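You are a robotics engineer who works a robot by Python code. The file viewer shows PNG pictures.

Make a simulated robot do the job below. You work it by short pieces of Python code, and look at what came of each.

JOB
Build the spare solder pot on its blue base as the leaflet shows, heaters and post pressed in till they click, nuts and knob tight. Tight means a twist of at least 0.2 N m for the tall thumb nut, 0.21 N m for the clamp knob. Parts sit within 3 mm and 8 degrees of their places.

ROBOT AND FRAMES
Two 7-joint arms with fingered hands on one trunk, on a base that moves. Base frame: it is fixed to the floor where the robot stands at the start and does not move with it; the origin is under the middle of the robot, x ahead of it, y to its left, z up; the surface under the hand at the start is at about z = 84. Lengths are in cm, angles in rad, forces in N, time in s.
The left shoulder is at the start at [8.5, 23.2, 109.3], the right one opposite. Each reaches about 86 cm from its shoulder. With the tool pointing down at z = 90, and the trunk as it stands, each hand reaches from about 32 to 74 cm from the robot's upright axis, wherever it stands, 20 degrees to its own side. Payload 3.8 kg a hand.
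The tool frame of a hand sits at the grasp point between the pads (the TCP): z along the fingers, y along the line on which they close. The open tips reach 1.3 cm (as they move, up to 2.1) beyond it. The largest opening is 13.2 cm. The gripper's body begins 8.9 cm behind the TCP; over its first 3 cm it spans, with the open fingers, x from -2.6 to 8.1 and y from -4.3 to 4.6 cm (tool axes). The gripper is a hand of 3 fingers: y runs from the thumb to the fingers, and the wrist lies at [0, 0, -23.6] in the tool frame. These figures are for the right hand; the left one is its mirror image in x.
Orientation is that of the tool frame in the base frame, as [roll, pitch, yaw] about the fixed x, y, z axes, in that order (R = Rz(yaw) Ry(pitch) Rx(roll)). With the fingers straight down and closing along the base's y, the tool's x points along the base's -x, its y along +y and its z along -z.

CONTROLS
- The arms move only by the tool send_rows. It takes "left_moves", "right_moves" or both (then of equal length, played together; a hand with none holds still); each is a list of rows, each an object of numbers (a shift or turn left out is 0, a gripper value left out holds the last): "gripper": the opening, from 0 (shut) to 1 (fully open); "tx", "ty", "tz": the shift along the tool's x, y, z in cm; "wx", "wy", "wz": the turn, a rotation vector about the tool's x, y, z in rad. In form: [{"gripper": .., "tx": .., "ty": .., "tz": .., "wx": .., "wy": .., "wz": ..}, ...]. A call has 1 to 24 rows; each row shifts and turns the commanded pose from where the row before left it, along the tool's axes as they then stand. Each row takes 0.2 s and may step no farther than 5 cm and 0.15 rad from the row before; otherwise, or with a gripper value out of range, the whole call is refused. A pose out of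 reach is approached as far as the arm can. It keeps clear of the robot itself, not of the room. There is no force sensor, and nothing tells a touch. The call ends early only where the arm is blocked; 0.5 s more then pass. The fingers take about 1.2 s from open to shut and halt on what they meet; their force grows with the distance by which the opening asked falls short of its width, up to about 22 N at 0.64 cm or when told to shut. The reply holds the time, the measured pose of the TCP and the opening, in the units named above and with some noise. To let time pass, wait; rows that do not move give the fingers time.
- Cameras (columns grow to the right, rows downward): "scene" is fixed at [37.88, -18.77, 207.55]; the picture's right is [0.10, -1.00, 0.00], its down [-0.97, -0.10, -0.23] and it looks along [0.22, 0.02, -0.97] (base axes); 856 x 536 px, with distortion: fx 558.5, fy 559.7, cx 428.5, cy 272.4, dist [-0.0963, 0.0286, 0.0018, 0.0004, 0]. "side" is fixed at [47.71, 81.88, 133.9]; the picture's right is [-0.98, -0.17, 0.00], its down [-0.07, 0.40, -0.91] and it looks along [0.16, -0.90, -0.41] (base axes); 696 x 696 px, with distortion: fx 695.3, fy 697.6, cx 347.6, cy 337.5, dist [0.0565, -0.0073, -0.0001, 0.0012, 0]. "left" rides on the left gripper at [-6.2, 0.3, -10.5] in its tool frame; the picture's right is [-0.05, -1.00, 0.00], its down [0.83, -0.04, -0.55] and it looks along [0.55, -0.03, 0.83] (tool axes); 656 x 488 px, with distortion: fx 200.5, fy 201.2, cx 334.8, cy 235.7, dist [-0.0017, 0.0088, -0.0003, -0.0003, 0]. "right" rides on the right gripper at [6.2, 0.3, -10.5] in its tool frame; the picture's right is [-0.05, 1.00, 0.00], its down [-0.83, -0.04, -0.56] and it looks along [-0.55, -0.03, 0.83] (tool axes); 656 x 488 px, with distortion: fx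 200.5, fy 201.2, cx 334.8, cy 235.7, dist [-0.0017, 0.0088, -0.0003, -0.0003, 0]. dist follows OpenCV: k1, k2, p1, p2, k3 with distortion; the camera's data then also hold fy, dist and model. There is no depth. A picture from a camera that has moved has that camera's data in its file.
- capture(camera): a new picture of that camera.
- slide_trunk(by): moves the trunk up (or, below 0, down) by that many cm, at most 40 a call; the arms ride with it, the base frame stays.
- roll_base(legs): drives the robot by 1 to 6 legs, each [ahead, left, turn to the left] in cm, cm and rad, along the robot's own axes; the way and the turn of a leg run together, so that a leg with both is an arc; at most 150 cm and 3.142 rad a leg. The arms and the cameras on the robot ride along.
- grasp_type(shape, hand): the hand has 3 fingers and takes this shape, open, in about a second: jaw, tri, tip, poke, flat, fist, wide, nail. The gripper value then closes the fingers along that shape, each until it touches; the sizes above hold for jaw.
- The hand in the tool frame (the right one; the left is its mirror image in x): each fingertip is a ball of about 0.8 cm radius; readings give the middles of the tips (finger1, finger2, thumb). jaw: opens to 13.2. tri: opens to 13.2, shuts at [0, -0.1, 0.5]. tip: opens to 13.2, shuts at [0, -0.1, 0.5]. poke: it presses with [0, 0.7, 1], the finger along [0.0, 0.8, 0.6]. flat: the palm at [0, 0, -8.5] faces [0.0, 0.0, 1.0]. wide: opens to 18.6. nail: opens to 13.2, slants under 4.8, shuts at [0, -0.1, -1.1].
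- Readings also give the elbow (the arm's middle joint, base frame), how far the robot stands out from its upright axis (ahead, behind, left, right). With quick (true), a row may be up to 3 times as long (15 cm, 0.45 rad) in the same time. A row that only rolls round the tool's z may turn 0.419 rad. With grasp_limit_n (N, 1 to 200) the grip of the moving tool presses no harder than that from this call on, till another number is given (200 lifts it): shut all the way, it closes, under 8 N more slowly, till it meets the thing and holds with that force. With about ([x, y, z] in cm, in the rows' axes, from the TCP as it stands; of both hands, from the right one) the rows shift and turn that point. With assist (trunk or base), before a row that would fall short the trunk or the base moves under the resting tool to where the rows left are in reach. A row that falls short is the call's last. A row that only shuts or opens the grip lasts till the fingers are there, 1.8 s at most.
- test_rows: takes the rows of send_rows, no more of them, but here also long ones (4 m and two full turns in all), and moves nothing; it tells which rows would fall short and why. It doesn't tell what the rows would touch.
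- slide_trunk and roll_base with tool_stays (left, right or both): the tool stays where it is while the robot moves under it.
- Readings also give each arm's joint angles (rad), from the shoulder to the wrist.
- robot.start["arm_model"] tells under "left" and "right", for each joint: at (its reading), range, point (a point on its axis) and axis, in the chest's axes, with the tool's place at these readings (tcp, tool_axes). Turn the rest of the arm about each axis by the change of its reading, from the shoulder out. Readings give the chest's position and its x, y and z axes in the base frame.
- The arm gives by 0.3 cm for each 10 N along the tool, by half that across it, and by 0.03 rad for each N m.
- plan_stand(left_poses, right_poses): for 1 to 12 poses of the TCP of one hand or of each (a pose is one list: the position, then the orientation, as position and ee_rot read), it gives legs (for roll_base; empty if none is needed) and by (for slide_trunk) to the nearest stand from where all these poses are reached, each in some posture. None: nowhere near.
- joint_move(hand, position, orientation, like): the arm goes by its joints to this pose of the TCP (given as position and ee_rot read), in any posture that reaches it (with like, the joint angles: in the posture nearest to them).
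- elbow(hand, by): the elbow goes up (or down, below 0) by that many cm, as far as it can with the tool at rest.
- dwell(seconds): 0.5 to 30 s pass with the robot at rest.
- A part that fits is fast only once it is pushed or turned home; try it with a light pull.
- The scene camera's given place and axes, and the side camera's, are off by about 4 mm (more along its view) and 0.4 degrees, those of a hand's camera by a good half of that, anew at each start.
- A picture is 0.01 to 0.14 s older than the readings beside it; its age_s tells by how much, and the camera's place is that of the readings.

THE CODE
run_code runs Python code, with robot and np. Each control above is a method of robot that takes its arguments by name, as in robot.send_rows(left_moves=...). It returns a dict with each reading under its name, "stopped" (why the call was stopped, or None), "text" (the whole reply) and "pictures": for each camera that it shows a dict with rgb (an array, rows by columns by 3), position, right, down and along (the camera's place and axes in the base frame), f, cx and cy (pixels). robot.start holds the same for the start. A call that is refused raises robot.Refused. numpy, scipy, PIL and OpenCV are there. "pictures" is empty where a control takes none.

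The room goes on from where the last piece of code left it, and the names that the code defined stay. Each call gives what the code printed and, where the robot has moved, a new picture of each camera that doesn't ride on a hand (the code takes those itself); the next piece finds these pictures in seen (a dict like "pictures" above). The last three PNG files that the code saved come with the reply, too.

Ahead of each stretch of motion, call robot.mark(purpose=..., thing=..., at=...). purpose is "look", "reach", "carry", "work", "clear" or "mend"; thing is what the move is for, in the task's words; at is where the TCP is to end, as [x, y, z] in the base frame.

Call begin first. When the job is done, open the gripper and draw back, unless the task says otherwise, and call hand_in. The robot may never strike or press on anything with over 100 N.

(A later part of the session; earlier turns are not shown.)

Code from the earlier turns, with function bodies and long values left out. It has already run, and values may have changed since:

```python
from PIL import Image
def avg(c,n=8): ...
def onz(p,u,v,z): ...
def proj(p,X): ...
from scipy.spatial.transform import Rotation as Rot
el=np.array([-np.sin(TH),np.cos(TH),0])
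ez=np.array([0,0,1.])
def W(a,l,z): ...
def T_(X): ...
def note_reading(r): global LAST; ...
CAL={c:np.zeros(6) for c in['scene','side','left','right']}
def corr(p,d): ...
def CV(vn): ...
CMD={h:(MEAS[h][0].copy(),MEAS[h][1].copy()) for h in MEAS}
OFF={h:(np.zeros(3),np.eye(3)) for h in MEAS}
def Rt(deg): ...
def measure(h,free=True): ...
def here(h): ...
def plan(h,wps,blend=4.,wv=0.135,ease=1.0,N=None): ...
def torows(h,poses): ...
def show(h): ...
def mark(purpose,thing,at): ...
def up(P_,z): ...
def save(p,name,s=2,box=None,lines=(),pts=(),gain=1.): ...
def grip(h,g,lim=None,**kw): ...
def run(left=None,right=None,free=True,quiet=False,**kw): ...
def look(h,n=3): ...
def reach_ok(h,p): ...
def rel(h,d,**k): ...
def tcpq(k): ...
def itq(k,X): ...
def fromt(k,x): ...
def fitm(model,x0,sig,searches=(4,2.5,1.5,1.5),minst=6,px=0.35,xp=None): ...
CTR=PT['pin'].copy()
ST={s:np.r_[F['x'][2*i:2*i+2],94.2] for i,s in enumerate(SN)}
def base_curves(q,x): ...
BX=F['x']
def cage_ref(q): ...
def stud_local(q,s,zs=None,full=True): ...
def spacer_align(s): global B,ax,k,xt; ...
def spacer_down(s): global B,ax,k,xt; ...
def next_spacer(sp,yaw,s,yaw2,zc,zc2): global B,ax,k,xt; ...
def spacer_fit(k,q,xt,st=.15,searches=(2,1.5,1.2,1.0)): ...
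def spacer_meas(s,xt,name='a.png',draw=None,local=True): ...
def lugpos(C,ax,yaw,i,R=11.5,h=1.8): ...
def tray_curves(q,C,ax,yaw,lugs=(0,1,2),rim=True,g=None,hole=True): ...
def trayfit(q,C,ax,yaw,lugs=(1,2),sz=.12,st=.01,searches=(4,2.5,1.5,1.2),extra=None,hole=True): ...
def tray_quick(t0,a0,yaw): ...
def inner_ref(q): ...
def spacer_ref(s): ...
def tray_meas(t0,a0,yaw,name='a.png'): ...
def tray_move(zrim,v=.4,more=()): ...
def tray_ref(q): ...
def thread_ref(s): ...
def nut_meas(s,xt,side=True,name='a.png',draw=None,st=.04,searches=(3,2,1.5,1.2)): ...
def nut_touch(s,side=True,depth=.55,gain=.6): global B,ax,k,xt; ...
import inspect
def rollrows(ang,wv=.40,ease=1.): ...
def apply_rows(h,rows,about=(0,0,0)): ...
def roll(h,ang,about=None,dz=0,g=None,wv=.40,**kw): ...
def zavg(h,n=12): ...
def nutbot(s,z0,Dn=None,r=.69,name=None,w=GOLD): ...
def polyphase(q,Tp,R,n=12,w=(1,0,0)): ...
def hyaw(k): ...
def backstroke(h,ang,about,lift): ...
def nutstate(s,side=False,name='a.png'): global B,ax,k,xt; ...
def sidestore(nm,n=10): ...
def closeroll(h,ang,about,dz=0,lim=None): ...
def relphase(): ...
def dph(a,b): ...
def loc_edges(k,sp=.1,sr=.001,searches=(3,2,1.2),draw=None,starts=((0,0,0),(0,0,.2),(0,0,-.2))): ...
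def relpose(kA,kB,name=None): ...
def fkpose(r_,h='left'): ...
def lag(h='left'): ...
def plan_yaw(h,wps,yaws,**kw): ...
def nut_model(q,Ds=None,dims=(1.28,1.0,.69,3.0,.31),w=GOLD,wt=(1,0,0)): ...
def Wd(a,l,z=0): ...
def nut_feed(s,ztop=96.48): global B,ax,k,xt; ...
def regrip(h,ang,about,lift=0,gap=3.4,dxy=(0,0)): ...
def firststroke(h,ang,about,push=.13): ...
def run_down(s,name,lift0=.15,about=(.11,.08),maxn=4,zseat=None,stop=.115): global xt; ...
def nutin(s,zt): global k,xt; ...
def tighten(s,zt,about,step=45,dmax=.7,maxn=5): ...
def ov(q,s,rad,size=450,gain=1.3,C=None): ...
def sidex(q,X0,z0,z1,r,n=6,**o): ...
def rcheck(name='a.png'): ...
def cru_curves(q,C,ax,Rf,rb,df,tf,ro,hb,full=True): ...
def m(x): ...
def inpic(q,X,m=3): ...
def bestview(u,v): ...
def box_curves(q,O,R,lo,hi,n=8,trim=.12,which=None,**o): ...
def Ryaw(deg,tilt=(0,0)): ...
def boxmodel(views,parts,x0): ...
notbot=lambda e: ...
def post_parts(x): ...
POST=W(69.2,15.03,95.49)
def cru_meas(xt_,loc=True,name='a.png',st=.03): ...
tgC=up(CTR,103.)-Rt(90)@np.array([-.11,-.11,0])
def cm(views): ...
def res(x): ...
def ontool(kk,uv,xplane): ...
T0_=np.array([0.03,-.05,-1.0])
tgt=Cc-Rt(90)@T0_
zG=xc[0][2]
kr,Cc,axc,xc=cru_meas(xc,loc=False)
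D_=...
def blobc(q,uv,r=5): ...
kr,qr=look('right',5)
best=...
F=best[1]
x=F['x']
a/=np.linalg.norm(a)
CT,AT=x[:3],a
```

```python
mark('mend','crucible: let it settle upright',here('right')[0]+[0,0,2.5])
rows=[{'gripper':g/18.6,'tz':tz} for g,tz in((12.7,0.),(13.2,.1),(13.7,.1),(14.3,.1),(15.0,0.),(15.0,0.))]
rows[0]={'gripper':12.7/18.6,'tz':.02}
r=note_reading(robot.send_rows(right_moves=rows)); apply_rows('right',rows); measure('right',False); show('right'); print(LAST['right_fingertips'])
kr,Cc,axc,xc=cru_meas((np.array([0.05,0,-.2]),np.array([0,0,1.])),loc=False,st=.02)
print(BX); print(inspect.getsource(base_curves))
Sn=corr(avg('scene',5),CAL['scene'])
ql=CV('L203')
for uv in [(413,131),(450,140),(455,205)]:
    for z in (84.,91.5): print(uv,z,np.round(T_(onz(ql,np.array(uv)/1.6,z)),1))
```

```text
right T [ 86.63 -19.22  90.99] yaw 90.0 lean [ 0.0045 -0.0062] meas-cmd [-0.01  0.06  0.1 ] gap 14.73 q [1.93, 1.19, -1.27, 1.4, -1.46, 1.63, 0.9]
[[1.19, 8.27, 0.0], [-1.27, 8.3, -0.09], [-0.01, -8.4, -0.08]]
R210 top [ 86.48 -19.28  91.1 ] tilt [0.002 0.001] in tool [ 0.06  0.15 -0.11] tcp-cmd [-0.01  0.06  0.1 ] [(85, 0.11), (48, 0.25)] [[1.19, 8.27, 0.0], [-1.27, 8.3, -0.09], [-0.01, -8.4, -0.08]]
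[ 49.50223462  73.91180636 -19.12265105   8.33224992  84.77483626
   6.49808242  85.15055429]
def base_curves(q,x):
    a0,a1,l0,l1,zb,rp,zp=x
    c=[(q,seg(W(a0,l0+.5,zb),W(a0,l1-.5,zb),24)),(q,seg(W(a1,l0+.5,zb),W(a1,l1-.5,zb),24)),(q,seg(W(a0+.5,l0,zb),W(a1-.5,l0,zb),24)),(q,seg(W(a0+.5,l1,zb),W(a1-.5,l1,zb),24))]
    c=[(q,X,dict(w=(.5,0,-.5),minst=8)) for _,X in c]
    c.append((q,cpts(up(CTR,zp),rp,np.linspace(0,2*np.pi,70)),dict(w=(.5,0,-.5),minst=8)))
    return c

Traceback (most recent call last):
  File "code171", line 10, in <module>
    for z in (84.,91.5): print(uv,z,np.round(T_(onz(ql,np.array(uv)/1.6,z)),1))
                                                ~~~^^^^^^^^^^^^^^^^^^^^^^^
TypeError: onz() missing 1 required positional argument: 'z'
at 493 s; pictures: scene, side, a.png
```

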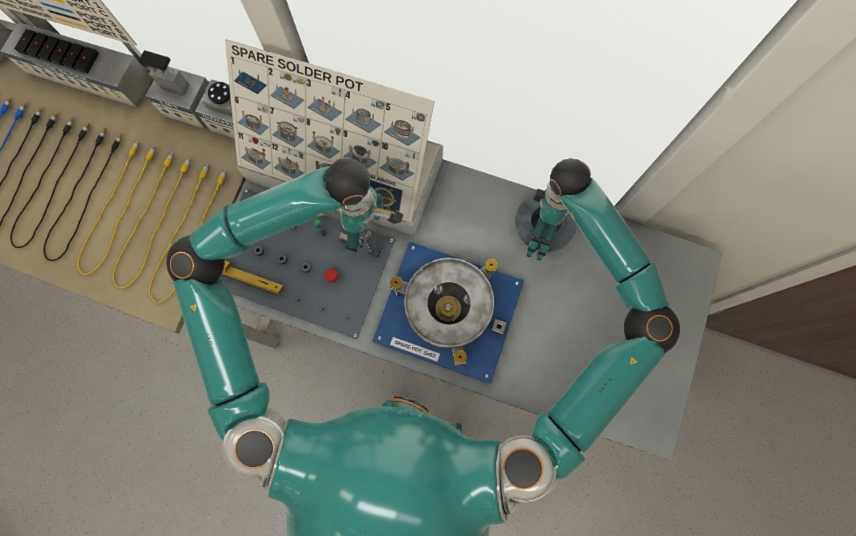

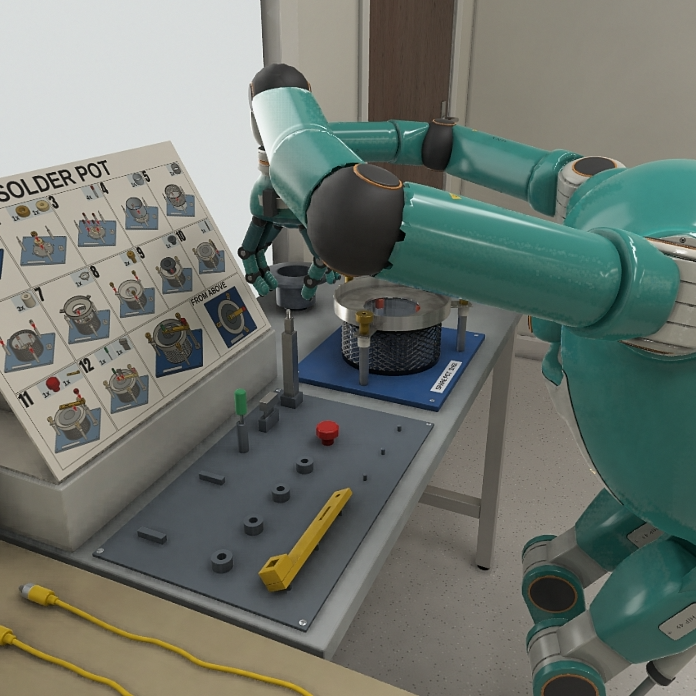

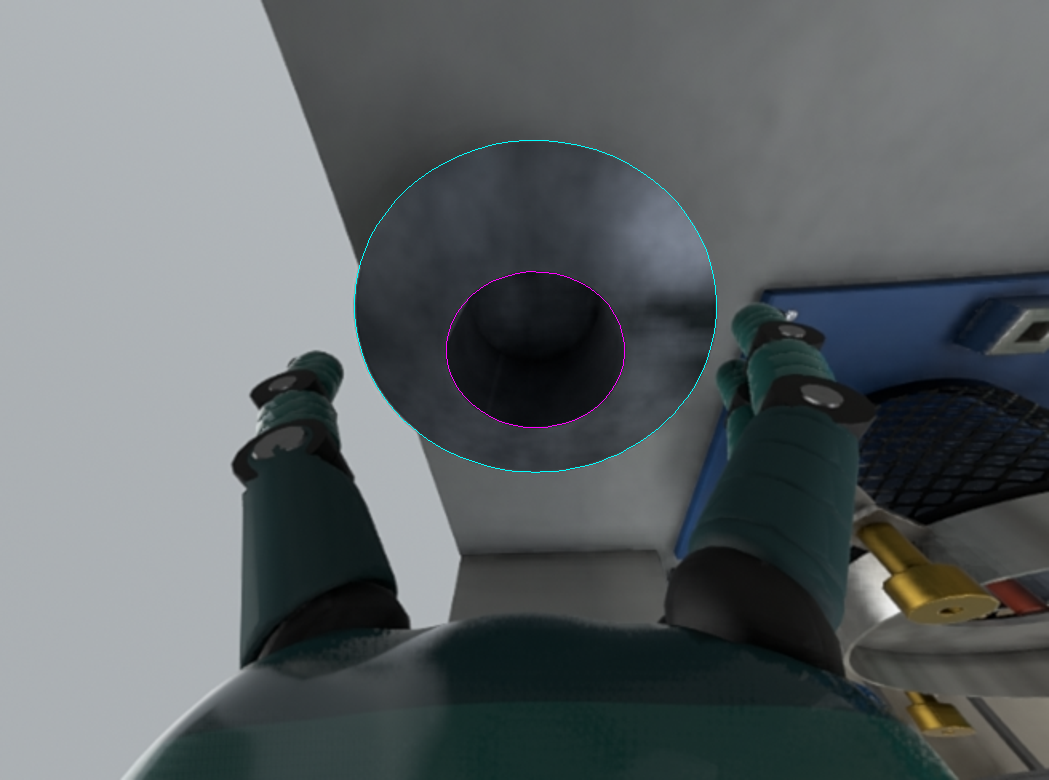

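```python
for uv in [(413,131),(450,140),(455,205)]:
    print(uv,[np.round(T_(onz(ql,uv[0]/1.6,uv[1]/1.6,z)),1).tolist() for z in (84.,91.5)])
def handpts(h,F,Tm):
    pts=[]
    for x_,ch in((-1.2,F),(1.2,F),(0,Tm)):
        for (a,b,r0,r1) in zip(ch[:-1],ch[1:],(.85,1.05,1.2),(1.05,1.2,1.25)):
            for t in np.linspace(0,1,6): pts.append((x_,a[0]+t*(b[0]-a[0]),a[1]+t*(b[1]-a[1]),r0+t*(r1-r0)))
    sg=-1 if h=='left' else 1
    for x_ in np.linspace(-2.6,8.1,9):
        for y_ in (np.linspace(-4.3,4.6,7) if x_<3 else np.linspace(-1.8,2.4,4)): pts.append((sg*x_,y_,-8.9,0))
    return np.array(pts)
LP=handpts('left',[(7.4,.5),(6.95,-1.67),(5.8,-4.9),(3.6,-9.6)],[(-7.5,.4),(-7.35,-1.45),(-6.35,-4.5),(-3.3,-9.8)])
def dcyl(X,C,r,z0,z1):
    dr=np.linalg.norm((X-C)[:,:2],axis=1)-r; dz=np.maximum(z0-X[:,2],X[:,2]-z1); return np.where((dr>0)&(dz>0),np.hypot(dr,dz),np.maximum(dr,dz))
def dbox(Xt,lo,hi):
    d=np.maximum(np.array(lo)-Xt,Xt-np.array(hi)); return np.linalg.norm(np.maximum(d,0),axis=1)+np.minimum(d.max(1),0)
def clear(P_,R_,pts):
    X=P_+pts[:,:3]@R_.T; r=pts[:,3]; Xt=np.array([T_(x) for x in X]); o={}
    o['tray']=(dcyl(X,W(61.88,-5.12,0),9.25,85,95.05)-r).min()
    o['nuts']=min(min((dcyl(X,ST[s],1.3,85,96.2)-r).min(),(dcyl(X,ST[s],2.1,92.5,93.3)-r).min()) for s in ST)
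    o['base']=(dbox(Xt,(49.5,-19.1,80),(73.9,8.3,85))-r).min(); o['stand']=(dbox(Xt,(75.3,6.3,80),(100,55,120))-r).min(); o['table']=(X[:,2]-r).min()-84
    o['post']=(dcyl(X,POST,1.2,84,98.7)-r).min()
    return {a:round(float(b),1) for a,b in o.items()}
def uvec(U): return Wd(np.cos(np.radians(U)),np.sin(np.radians(U)))
def lefthook(C,U,yb,zb,phi=12):
    R_=Rt(U+90); u=uvec(U); R_=Rot.from_rotvec(np.cross(ez,u)*np.radians(phi)).as_matrix()@R_
    return up(C+yb*u,zb)-R_@np.array([0,7.4,.5]),R_
def righthook(C,U,yb,zb,tip=(3.5,.55)):
    R_=Rt(U+90); return up(C-yb*uvec(U),zb)-R_@np.array([0,tip[0],tip[1]]),R_
CRC=Cc.copy()
for U in(105,112,120,124,128,132):
    P_,R_=lefthook(CRC,U,8.,89.45); w=P_-23.6*R_[:,2]
    rows=torows('left',[(P_+[0,0,14],R_,None),(P_,R_,None)]); 
    print(U,np.round(T_(P_),1),'wrist',np.round(T_(w),1),clear(P_,R_,LP),robot.test_rows(left_moves=rows)['text'][:230].replace('\n',' | '))
```

```text
(413, 131) [[78.3, 7.6, 84.0], [75.9, 8.0, 91.5]]
(450, 140) [[75.7, 8.0, 84.0], [74.1, 8.2, 91.5]]
(455, 205) [[75.7, 12.1, 84.0], [74.1, 11.2, 91.5]]
105 [82.5 -4.5 88.4] wrist [ 81.2   0.3 111.5] {'tray': 3.3, 'nuts': 4.0, 'base': 6.0, 'stand': 2.5, 'table': 1.6, 'post': 14.5} left hand would fall short: row 1, 2 (row 1: joint 7 at its end (1 is at the shoulder); short by 9.9 cm and 0.541 rad; another posture of the arm reaches the last pose; with assist the robot looks for a place from which the rows a
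112 [80.7 -5.1 88.4] wrist [ 78.9  -0.5 111.5] {'tray': 1.8, 'nuts': 2.2, 'base': 3.5, 'stand': 3.4, 'table': 1.6, 'post': 13.5} left hand would fall short: row 1, 2 (row 1: joint 7 at its end (1 is at the shoulder); short by 7.7 cm and 0.384 rad; another posture of the arm reaches the last pose; with assist the robot looks for a place from which the rows a
120 [78.8 -6.  88.4] wrist [ 76.4  -1.7 111.5] {'tray': 1.7, 'nuts': 1.2, 'base': 1.1, 'stand': 4.8, 'table': 1.6, 'post': 13.4} left hand would fall short: row 1, 2 (row 1: joint 7 at its end (1 is at the shoulder); short by 4.8 cm and 0.227 rad; another posture of the arm reaches the last pose; with assist the robot looks for a place from which the rows a
124 [77.9 -6.6 88.4] wrist [ 75.2  -2.5 111.5] {'tray': 1.7, 'nuts': 1.1, 'base': 0.6, 'stand': 5.8, 'table': 1.6, 'post': 13.8} left hand would fall short: row 1, 2 (row 1: joint 7 at its end (1 is at the shoulder); short by 2.9 cm and 0.122 rad; another posture of the arm reaches the last pose; with assist the robot looks for a place from which the rows a
128 [77.  -7.2 88.4] wrist [ 74.   -3.3 111.5] {'tray': 0.9, 'nuts': 1.0, 'base': 0.6, 'stand': 7.1, 'table': 1.6, 'post': 14.4} left hand would fall short: row 1, 2 (row 1: joint 7 at its end (1 is at the shoulder); short by 0.9 cm and 0.035 rad; another posture of the arm reaches the last pose; with assist the robot looks for a place from which the rows a
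132 [76.2 -7.9 88.4] wrist [ 72.9  -4.2 111.5] {'tray': -0.6, 'nuts': 0.8, 'base': 0.6, 'stand': 8.0, 'table': 1.6, 'post': 15.2} every row is in reach | left fingertips at the last pose, as now bent (base frame): [[72.5, -29.4, 88.8], [74.7, -28.3, 88.8], [70.8, -23.6, 87.7]]
at 493 s; pictures: scene, side
```

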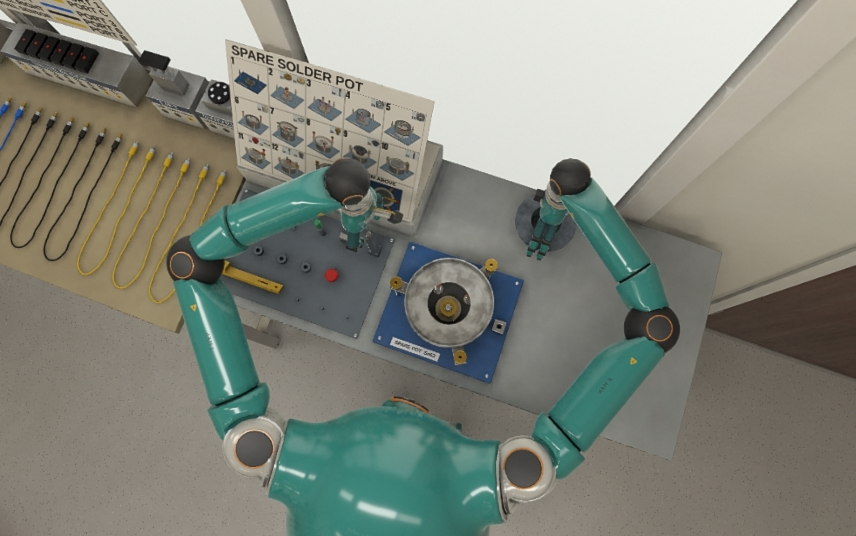

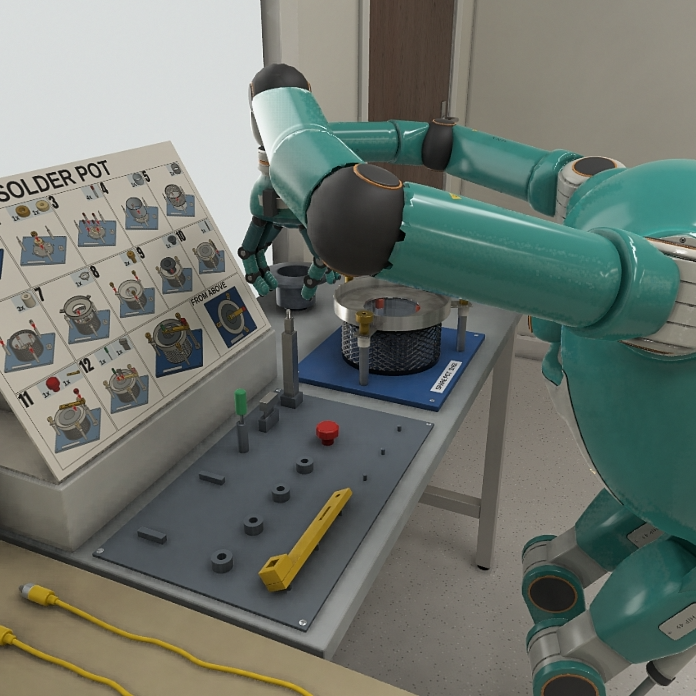

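```python
def yawpath(h,Ps,R1,dy):
    n=len(Ps); R0=CMD[h][1]; Rz=lambda d:Rot.from_euler('z',d,degrees=True).as_matrix(); E=Rot.from_matrix(R1@(Rz(dy)@R0).T).as_rotvec()
    return [(P_,Rot.from_rotvec(E*t).as_matrix()@Rz(dy*t)@R0,None) for P_,t in zip(Ps,np.arange(1,n+1)/n)]
for U,U2 in((100,100),(104,100),(104,104),(108,100)):
    P_,R_=lefthook(CRC,U,8.,89.45); P0_=CMD['left'][0]
    pl=yawpath('left',[P0_+(up(P_,103)-P0_)*t for t in(.25,.5,.75,1)],R_,U+180)
    P2,R2=lefthook(CTR,U2,7.,94.1)
    pl+=[(P_,R_,None),(up(P_,103),R_,None),(up(P2,103),R2,None),(P2,R2,None)]
    t=robot.test_rows(left_moves=torows('left',pl))['text']; print(U,U2,clear(P_,R_,LP),clear(P2,R2,LP)['nuts'],t[:260].replace('\n',' | '))
    Pr,Rr=righthook(CRC,U,8.,89.45); Pr2,Rr2=righthook(CTR,U2,7.,94.1); P0_=CMD['right'][0]
    pr=yawpath('right',[up(P0_,94)+(up(Pr,94)-up(P0_,94))*t for t in(.5,1)],Rr,U)+[(Pr,Rr,None),(up(Pr,104),Rr,None),(up(Pr2,104),Rr2,None),(Pr2,Rr2,None)]
    t=robot.test_rows(right_moves=torows('right',pr))['text']; print('   right',t[:260].replace('\n',' | '))
```

```text
100 100 {'tray': 4.7, 'nuts': 5.3, 'base': 7.9, 'stand': 2.0, 'table': 1.6, 'post': 15.6} 0.8 left hand would fall short: row 4, 6 (row 4: the arm is stretched; short by 1.3 cm and 0.244 rad; another posture of the arm reaches the last pose; with assist the robot looks for a place from which the rows are in reach) | left fingertips at the last pose, as n
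   right every row is in reach | right fingertips at the last pose, as now bent (base frame): [[59.1, -31.6, 94.7], [56.7, -31.5, 94.7], [59.0, -14.9, 94.8]]
104 100 {'tray': 3.5, 'nuts': 4.2, 'base': 6.4, 'stand': 2.4, 'table': 1.6, 'post': 14.7} 0.8 every row is in reach | left fingertips at the last pose, as now bent (base frame): [[58.4, -8.7, 93.5], [60.8, -8.8, 93.5], [60.0, -2.8, 92.3]]
   right every row is in reach | right fingertips at the last pose, as now bent (base frame): [[59.1, -31.6, 94.7], [56.7, -31.5, 94.7], [59.0, -14.9, 94.8]]
104 104 {'tray': 3.5, 'nuts': 4.2, 'base': 6.4, 'stand': 2.4, 'table': 1.6, 'post': 14.7} 0.9 every row is in reach | left fingertips at the last pose, as now bent (base frame): [[57.6, -8.7, 93.5], [60.0, -8.7, 93.5], [58.8, -2.7, 92.3]]
   right every row is in reach | right fingertips at the last pose, as now bent (base frame): [[59.9, -31.6, 94.7], [57.5, -31.6, 94.7], [58.7, -14.9, 94.8]]
108 100 {'tray': 2.5, 'nuts': 3.1, 'base': 4.9, 'stand': 2.8, 'table': 1.6, 'post': 14.0} 0.8 every row is in reach | left fingertips at the last pose, as now bent (base frame): [[58.4, -8.7, 93.5], [60.8, -8.8, 93.5], [60.0, -2.8, 92.3]]
   right every row is in reach | right fingertips at the last pose, as now bent (base frame): [[59.1, -31.6, 94.7], [56.7, -31.5, 94.7], [59.0, -14.9, 94.8]]
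at 493 s; pictures: scene, side
```

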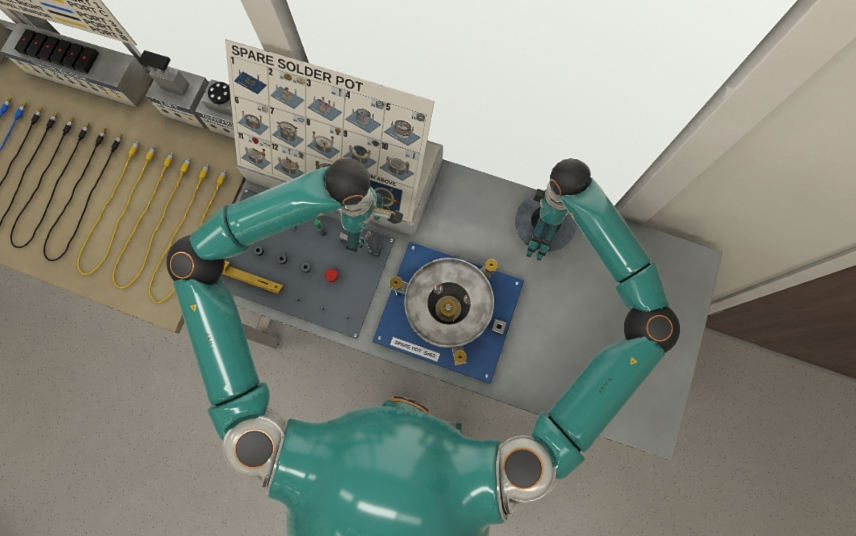

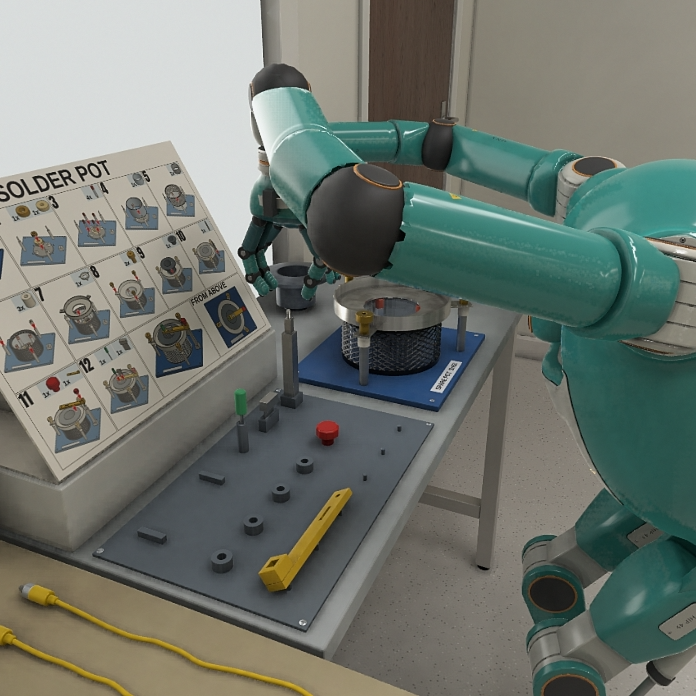

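```python
U=108
def flow(h,wps,R1,dy,N,hold=0,end=0,g=None,gat=0,es=1.5):
    p=plan(h,wps,N=N); n=N-hold-end; kk=np.arange(n)+.5; sp=np.minimum(1,np.minimum(kk,n-kk)/es); u=np.r_[np.zeros(hold),np.cumsum(sp)/sp.sum(),np.ones(end)]
    R0=CMD[h][1]; R1=OFF[h][1].T@R1; Rz=lambda d:Rot.from_euler('z',d,degrees=True).as_matrix(); E=Rot.from_matrix(R1@(Rz(dy)@R0).T).as_rotvec()
    return [(P_,Rot.from_rotvec(E*t).as_matrix()@Rz(dy*t)@R0,(g if i==gat and g is not None else gg)) for i,((P_,_,gg),t) in enumerate(zip(p,u))]
def steps(h,p):
    rows=torows(h,p); return round(max(np.linalg.norm([r['tx'],r['ty'],r['tz']]) for r in rows),2),round(max(np.linalg.norm([r['wx'],r['wy'],r['wz']]) for r in rows),3)
OFF['left']=(Wd(.28,-.2,.03),OFF['left'][1]); OFF['right']=(Wd(.05,.03,.08),OFF['right'][1])
PL,RL=lefthook(CRC,U,8.2,93.5); PR,RR=righthook(CRC,U,8.1,93.)
pl=flow('left',[dict(p=W(72,2,103),v=2,b=5),dict(p=up(PL,101),v=2,b=4),dict(p=PL,v=2)],RL,U+180,22,end=4,g=1.,gat=8)
pr=flow('right',[dict(d=(0,0,3),v=1,b=1),dict(p=up(PR,94),v=1,b=1),dict(p=PR,v=1)],RR,U,18,hold=3,end=1,g=5.3/18.6,gat=5)
print(steps('left',pl),steps('right',pr))
for P_,R_,_ in pl[::2]: print(np.round(T_(P_),1),clear(P_+OFF['left'][0],R_,LP))
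print([np.round(T_(p[0]),1).tolist() for p in pr[:7]],reach_ok('left',pl),reach_ok('right',pr))
```

```text
(np.float64(1.53), np.float64(0.302)) (np.float64(0.44), np.float64(0.149))
[ 69.   14.6 101.8] {'tray': 10.6, 'nuts': 7.1, 'base': 16.4, 'stand': -2.3, 'table': 16.5, 'post': 6.0}
[ 69.7  11.6 102.1] {'tray': 6.4, 'nuts': 4.9, 'base': 16.0, 'stand': -1.9, 'table': 16.7, 'post': 4.7}
[ 70.3   8.7 102.4] {'tray': 6.5, 'nuts': 8.8, 'base': 16.5, 'stand': -2.9, 'table': 16.7, 'post': 2.2}
[ 71.    5.7 102.6] {'tray': 7.6, 'nuts': 7.9, 'base': 16.1, 'stand': -3.0, 'table': 16.7, 'post': 2.2}
[ 72.3   2.9 102.7] {'tray': 6.2, 'nuts': 5.3, 'base': 15.6, 'stand': -2.8, 'table': 16.6, 'post': 5.9}
[ 74.3   0.6 102.4] {'tray': 5.6, 'nuts': 7.1, 'base': 15.6, 'stand': -0.9, 'table': 16.6, 'post': 11.8}
[ 76.7  -1.2 101.9] {'tray': 5.7, 'nuts': 5.6, 'base': 15.7, 'stand': 0.9, 'table': 16.4, 'post': 13.2}
[ 79.2  -2.8 101.3] {'tray': 7.6, 'nuts': 5.4, 'base': 15.9, 'stand': 1.3, 'table': 15.1, 'post': 15.1}
[81.  -4.1 99.3] {'tray': 9.7, 'nuts': 8.9, 'base': 12.8, 'stand': 2.2, 'table': 12.5, 'post': 13.7}
[81.4 -4.3 96.2] {'tray': 8.8, 'nuts': 9.1, 'base': 10.0, 'stand': 2.6, 'table': 9.5, 'post': 13.8}
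[81.4 -4.3 93.2] {'tray': 6.8, 'nuts': 6.9, 'base': 7.5, 'stand': 2.6, 'table': 6.4, 'post': 13.8}
[[86.6, -19.3, 91.1], [86.6, -19.3, 91.6], [86.6, -19.3, 92.0], [86.6, -19.3, 92.4], [86.6, -19.3, 92.9], [86.7, -19.3, 93.3], [86.7, -19.6, 93.7]] True True
at 493 s; pictures: scene, side
```

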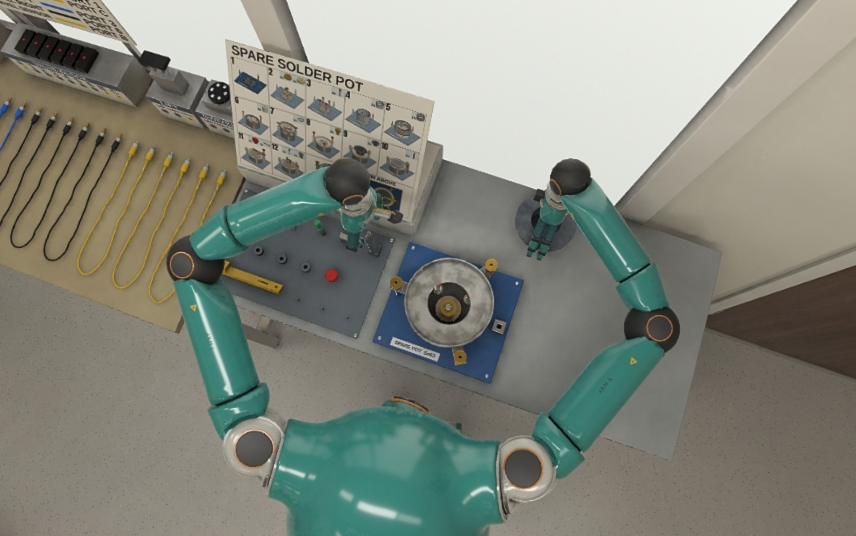

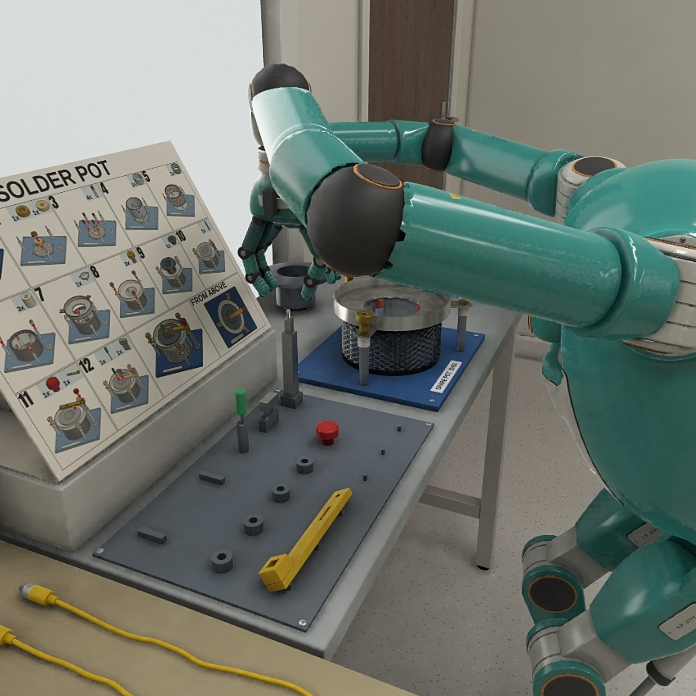

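```python
pr=flow('right',[dict(d=(0,0,3.3),v=1,b=1),dict(p=up(PR,94.3),v=1,b=1),dict(p=PR,v=1)],RR,U,20,hold=3,end=1,g=5.3/18.6,gat=8)
mark('reach','crucible (with both hands)',PR)
run(left=pl,right=pr,quick=True,grasp_limit_n=200); print(LAST['left_fingertips'],LAST['right_fingertips'])
kr,qr=look('right',5); kl,ql=look('left',5); Dn=sidestore('two',8)
def crufit(q,C,st=.004,a=None,sz=.2):
    a=-ez if a is None else a
    F=fitm(cm([(q,'top')]),np.r_[C,a[:2]/-a[2]],[.4,.4,sz,st,st],searches=(5,3,2,1.3)); x=F['x']; a=np.r_[x[3:5],-1]; return F,x[:3],a/np.linalg.norm(a)
Fr_,Cr,ar=crufit(qr,CRC); Fl_,Cl,al=crufit(ql,CRC)
print('right',np.round(T_(Cr),2),Fr_['rms'],np.round(itq(kr,Cr),2),'left',np.round(T_(Cl),2),Fl_['rms'],np.round(itq(kl,Cl),2))
save(qr,'a.png',1.6,lines=[proj(c[0],c[1]) for c in Fr_['cur']]); save(ql,'b.png',1.6,lines=[proj(c[0],c[1]) for c in Fl_['cur']])
```

```text
left T [81.7  -4.57 92.71] yaw -162.2 lean [ 0.0599 -0.1926] meas-cmd [ 0.3  -0.27  0.29] gap 13.12 q [2.39, 0.36, -1.78, 0.91, -0.9, 1.26, 2.57]
right T [ 87.94 -23.61  93.51] yaw -161.9 lean [0.002  0.0007] meas-cmd [0.09 0.08 0.04] gap 5.31 q [1.92, 1.25, -1.2, 1.34, -1.46, 1.7, -1.1]
[[-1.22, 7.37, 0.5], [1.16, 7.5, 0.5], [0.03, -7.55, 0.42]] [[1.15, 3.37, 0.48], [-1.16, 3.4, 0.52], [-0.05, -3.65, 0.42]]
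right [ 86.57 -19.3   91.1 ] [(76, 0.1), (40, 0.1)] [ 0.03 -4.53  2.41] left [ 86.7  -19.43  91.15] [(57, 0.12), (32, 0.19)] [ 0.16 15.04  4.69]
at 498 s; pictures: scene, side, a.png, b.png
```

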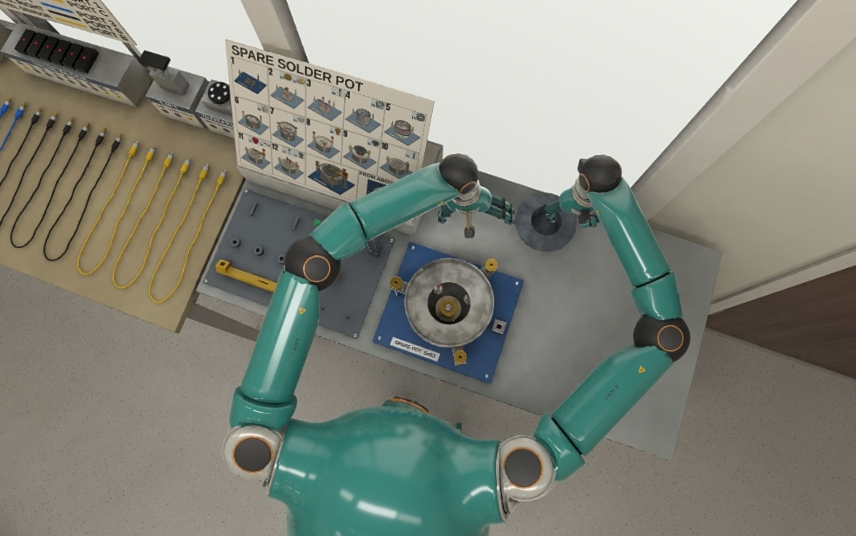

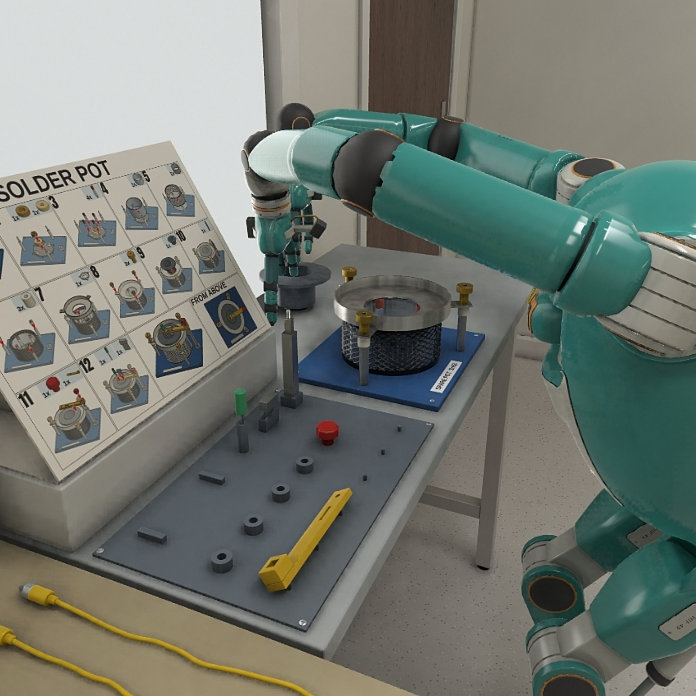

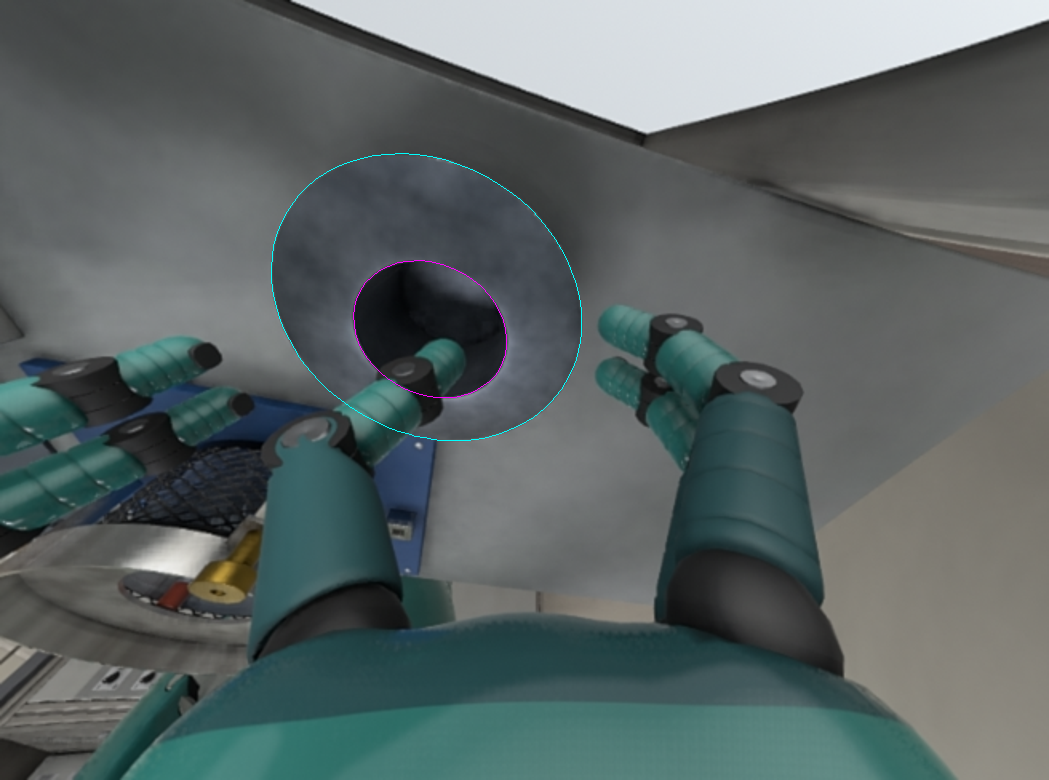

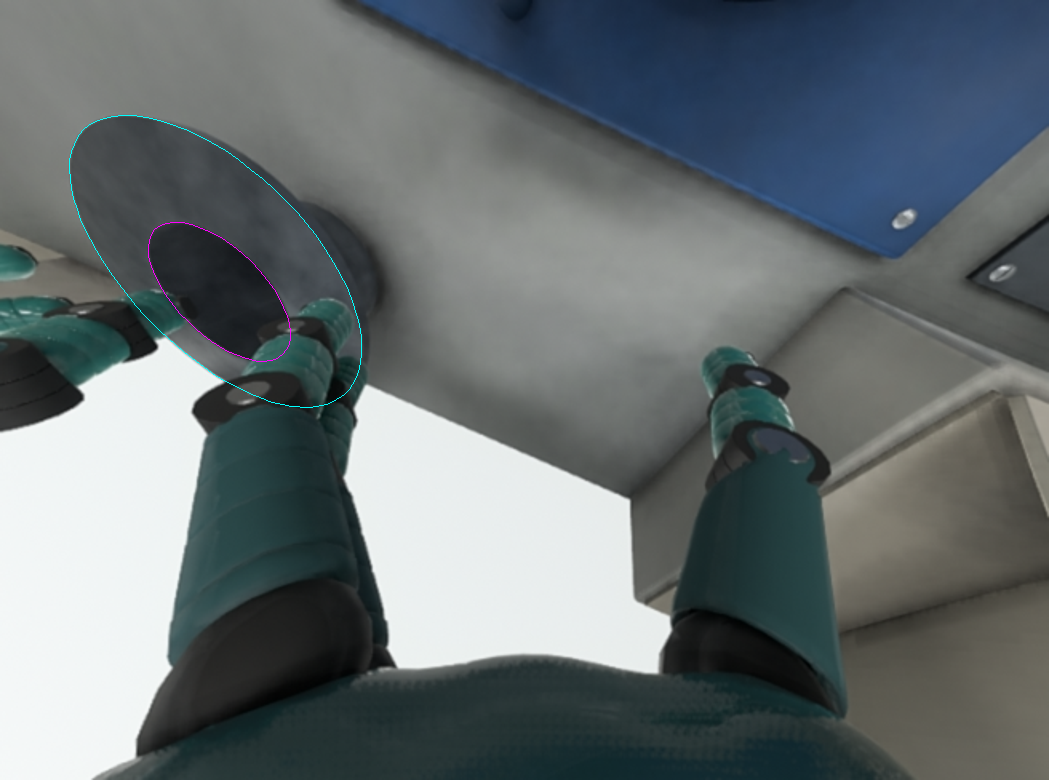

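```python
import inspect
a=avg('left',2); b=avg('right',2); s=avg('scene',2)
im=Image.new('RGB',(1312,488+536)); im.paste(save(a,None,1),(0,0)); im.paste(save(b,None,1),(656,0)); im.paste(save(s,None,1),(0,488)); im.paste(save(avg('side',2),None,1,box=(60,130,516,666)),(856,488)); im.save('a.png')
```

```text
at 498 s; pictures: a.png
```

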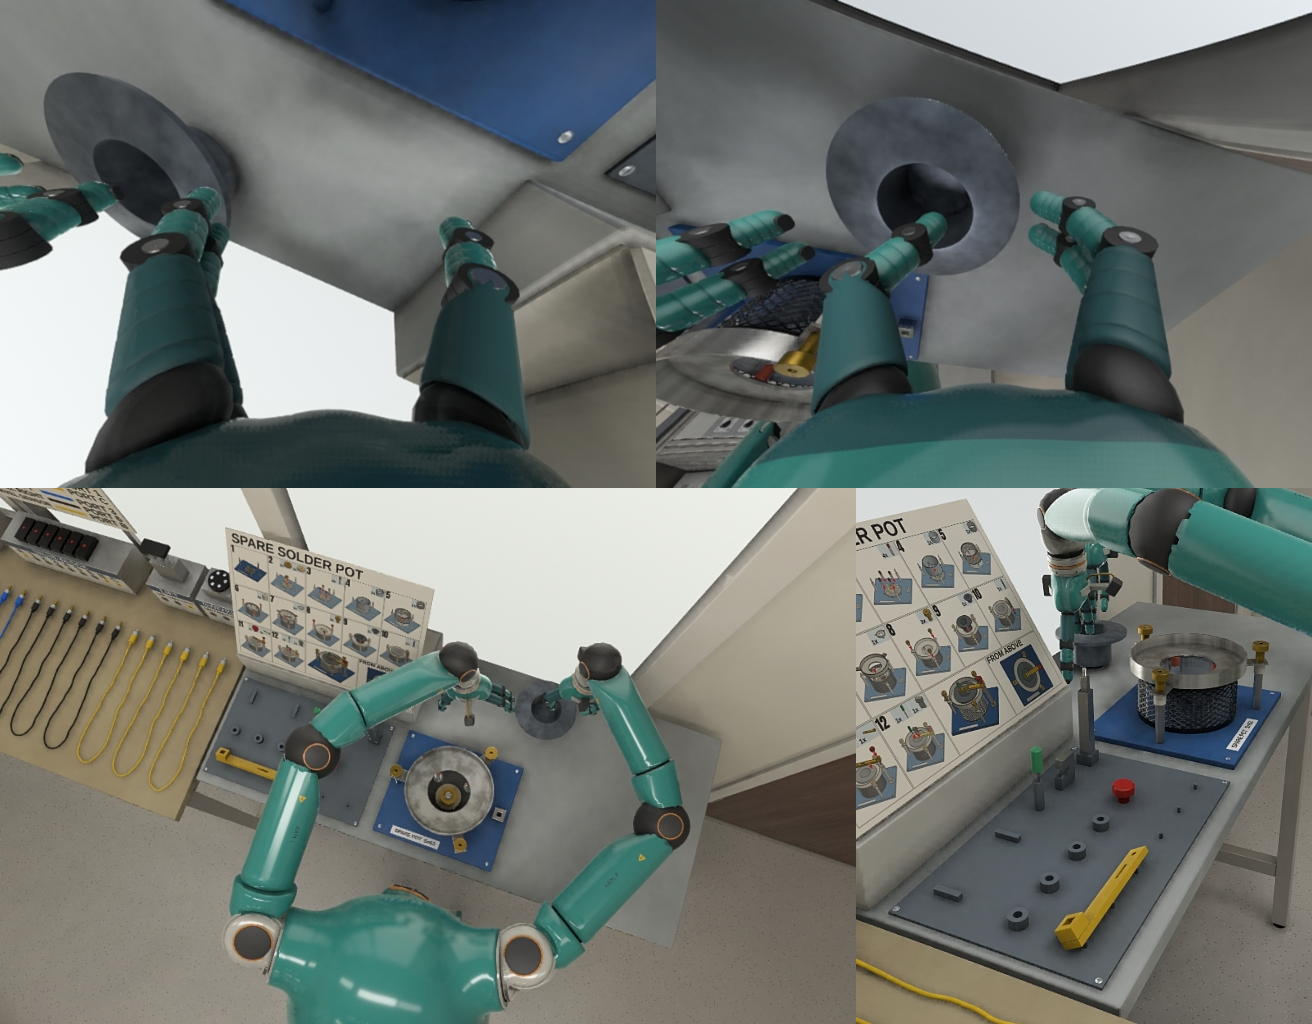

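```python
PL,RL=lefthook(Cl,U,8.15,89.42); PR,RR_=righthook(Cr,U,8.1,89.42,tip=(3.42,.5))
print(T_(PL),T_(PR))
mark('reach','crucible (with both hands)',PL)
pl=plan('left',[dict(p=PL,R=RL,v=1.2)],N=4); pr=plan('right',[dict(p=PR,R=RR_,v=1.2)],N=4)
run(left=pl,right=pr)
kr,qr=look('right',4); kl,ql=look('left',4)
Fr,Cr2,ar=crufit(qr,Cr); Fl,Cl2,al=crufit(ql,Cl)
print(T_(Cr2),T_(Cl2),Fr['rms'],Fl['rms'],itq(kr,Cr2),itq(kl,Cl2))
def balls(k,h,C):
    out=[]
    for t in LAST[h+'_fingertips']:
        X=fromt(k,t); d=X-C; out.append((round(float(np.hypot(*d[:2])),2),round(float(d@uvec(U)),2),round(float(d@np.cross(ez,uvec(U))),2),round(float(d[2]),2)))
    return out
print(balls(kr,'right',Cr2),balls(kl,'left',Cl2))
im=Image.new('RGB',(1968,732)); im.paste(save(ql,None,1.5,lines=[proj(c[0],c[1]) for c in Fl['cur']]),(0,0)); im.paste(save(qr,None,1.5,lines=[proj(c[0],c[1]) for c in Fr['cur']]),(984,0)); im.save('a.png')
```

```text
[81.9148144  -4.69439952 88.37052729] [ 88.01378769 -23.74794203  89.92      ]
left T [81.8  -4.52 88.31] yaw -162.2 lean [ 0.0682 -0.1992] meas-cmd [ 0.19 -0.09  0.23] gap 13.12 q [2.33, 0.36, -1.81, 0.95, -0.93, 1.17, 2.58]
right T [ 87.96 -23.81  89.95] yaw -161.9 lean [0.0026 0.0003] meas-cmd [0.04 0.02 0.07] gap 5.31 q [1.86, 1.25, -1.21, 1.36, -1.48, 1.63, -1.1]
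[ 86.51684644 -19.39212926  91.17681285] [ 86.70354199 -19.4155583   91.13362154] [(69, 0.13), (43, 0.13)] [(24, 0.17), (28, 0.13)] [-3.79981188e-03 -4.64405464e+00 -1.22479792e+00] [ 0.03221346 15.92732129  0.54222781]
[(8.1, -8.01, -1.17, -1.7), (8.13, -8.05, 1.14, -1.74), (1.0, -0.99, 0.04, -1.64)] [(8.47, 8.37, 1.26, -1.76), (8.32, 8.25, -1.12, -1.73), (22.98, 22.98, 0.04, -4.82)]
at 499 s; pictures: scene, side, a.png
```

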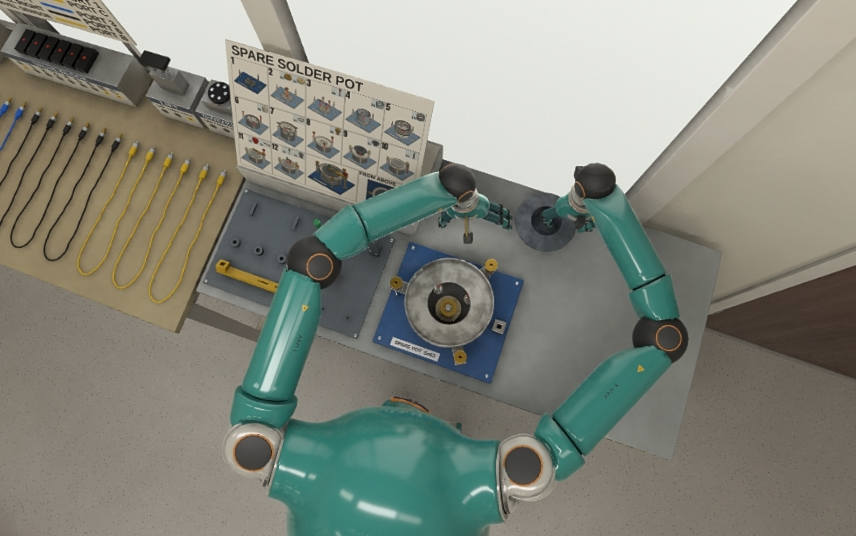

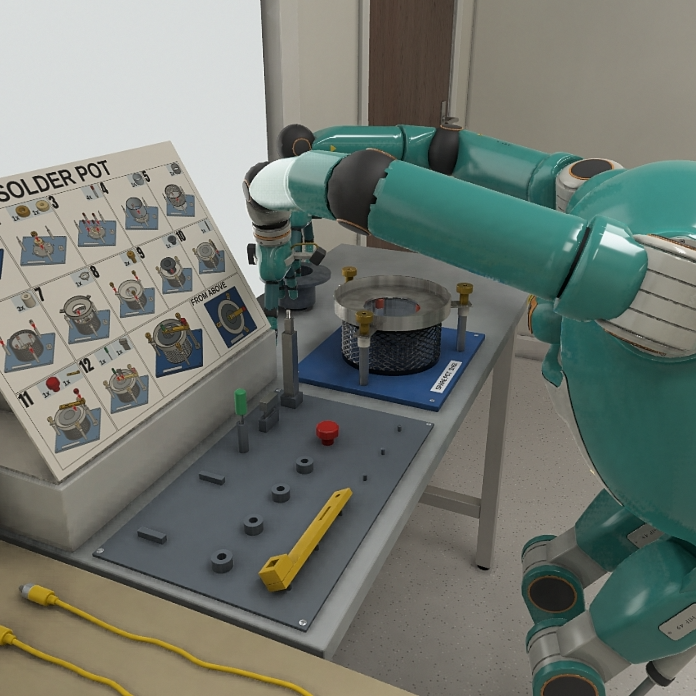

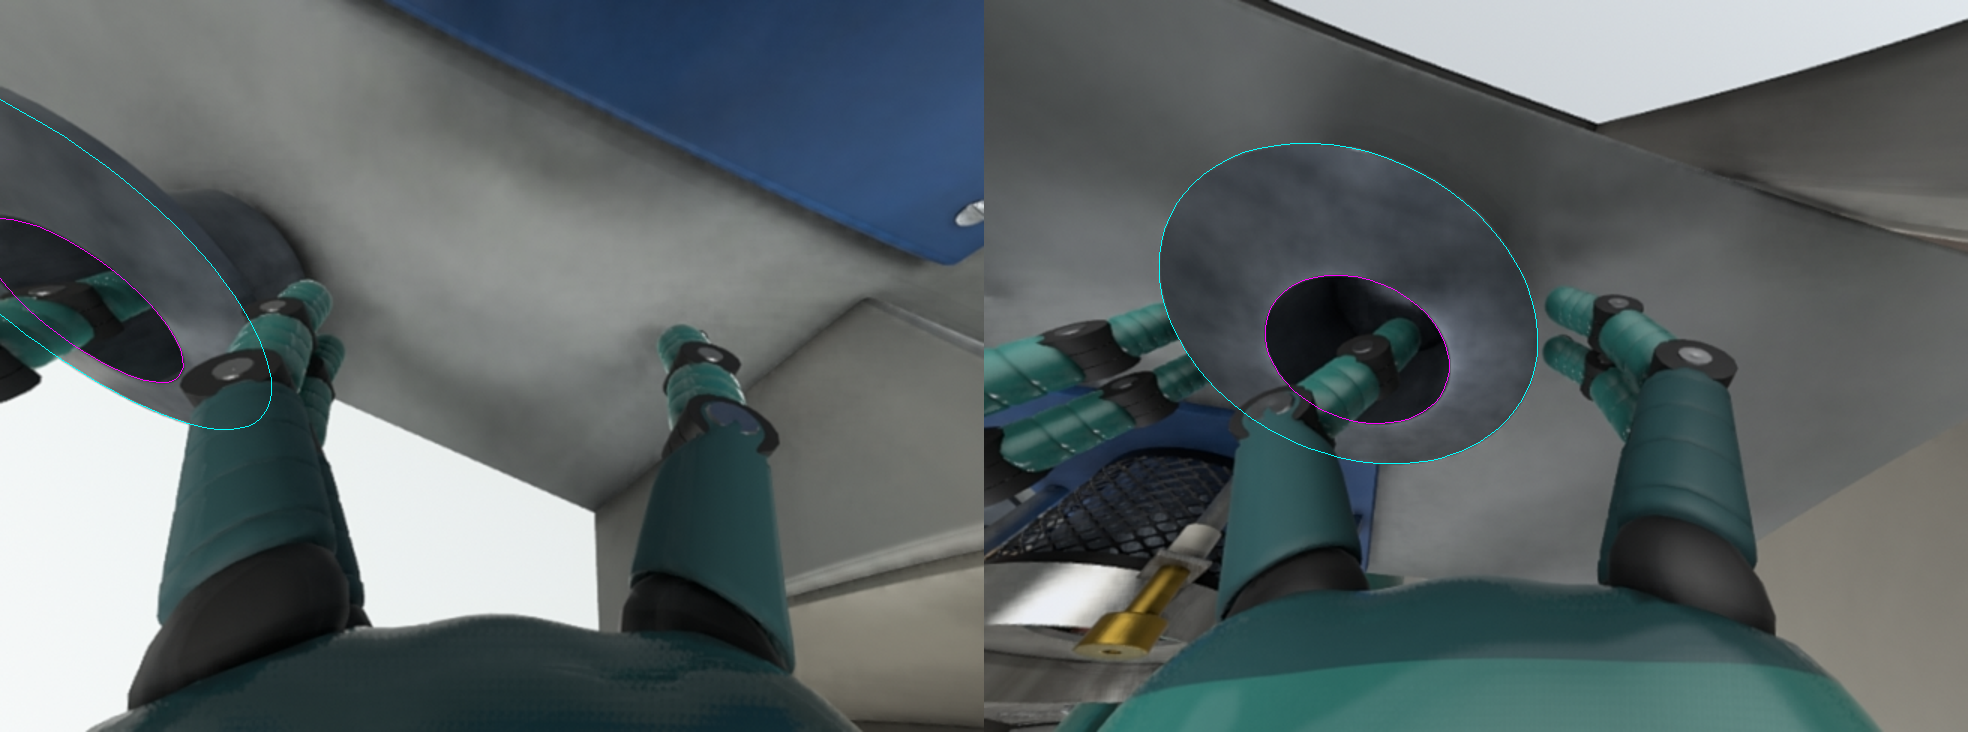

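```python
u=uvec(U)
mark('reach','crucible (hook both hands under the flange)',PL-1.6*u)
pl=plan('left',[dict(d=-(8.31-6.72)*u,v=.6)],N=4); pr=plan('right',[dict(d=(8.03-6.72)*u,v=.6)],N=4)
run(left=pl,right=pr,free=False)
def crustate(Cr_,Cl_,st=.004,ar=None,name='a.png',sz=.2):
    global kr,qr,kl,ql
    kr,qr=look('right',4); kl,ql=look('left',4)
    Fr,Cr2,ar=crufit(qr,Cr_,st,ar,sz); Fl,Cl2,al=crufit(ql,Cl_,max(st/3,.004),ar,sz)
    print('C right',np.round(T_(Cr2),2),'left',np.round(T_(Cl2),2),'tilt',np.round(T_(ar)[:2],3),Fr['rms'],Fl['rms'],'in tools',np.round(itq(kr,Cr2),2),np.round(itq(kl,Cl2),2))
    print('balls R',balls(kr,'right',Cr2),'L',balls(kl,'left',Cl2))
    for h,k in(('right',kr),('left',kl)):
        d=tcpq(k)[0]-here(h)[0]; e=Rot.from_matrix(tcpq(k)[1]@here(h)[1].T).as_rotvec(); print(h,'give along u %.2f side %.2f z %.2f'%(d@uvec(U),d@np.cross(ez,uvec(U)),d[2]),'rot',np.round(tcpq(k)[1].T@e,4),LAST[h+'_fingertips'])
    im=Image.new('RGB',(1968,732)); im.paste(save(ql,None,1.5,lines=[proj(c[0],c[1]) for c in Fl['cur']]),(0,0)); im.paste(save(qr,None,1.5,lines=[proj(c[0],c[1]) for c in Fr['cur']]),(984,0)); im.save(name)
    return Cr2,Cl2,ar
Cr3,Cl3,ar3=crustate(Cr2,Cl2,.02)
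```

```text
left T [82.45 -5.91 88.23] yaw -162.1 lean [ 0.0676 -0.1991] meas-cmd [0.34 0.03 0.15] gap 13.11 q [2.33, 0.3, -1.8, 0.86, -0.92, 1.2, 2.57]
right T [ 87.6  -22.63  90.02] yaw -161.9 lean [ 0.0006 -0.0016] meas-cmd [ 0.08 -0.06  0.14] gap 5.4 q [1.86, 1.24, -1.21, 1.38, -1.48, 1.64, -1.06]
C right [ 86.51 -19.47  91.19] left [ 86.78 -19.4   91.19] tilt [-0.006  0.002] [(62, 0.12), (41, 0.11)] [(24, 0.13), (32, 0.17)] in tools [-0.05 -3.35 -1.17] [-0.09 14.47  0.09]
balls R [(6.98, -6.88, -1.22, -1.65), (7.03, -6.94, 1.14, -1.69), (0.3, 0.3, 0.0, -1.59)] L [(7.19, 7.1, 1.16, -2.13), (7.27, 7.17, -1.24, -2.03), (21.46, 21.46, -0.06, -4.95)]
right give along u -0.08 side -0.01 z 0.06 rot [-0.0012 -0.0024 -0.0001] [[1.16, 3.53, 0.49], [-1.2, 3.59, 0.53], [-0.05, -3.65, 0.42]]
left give along u 0.06 side -0.19 z -0.08 rot [ 0.0003 -0.0005 -0.0014] [[-1.23, 7.08, 0.68], [1.17, 7.04, 0.57], [0.03, -7.55, 0.42]]
at 501 s; pictures: scene, side, a.png
```

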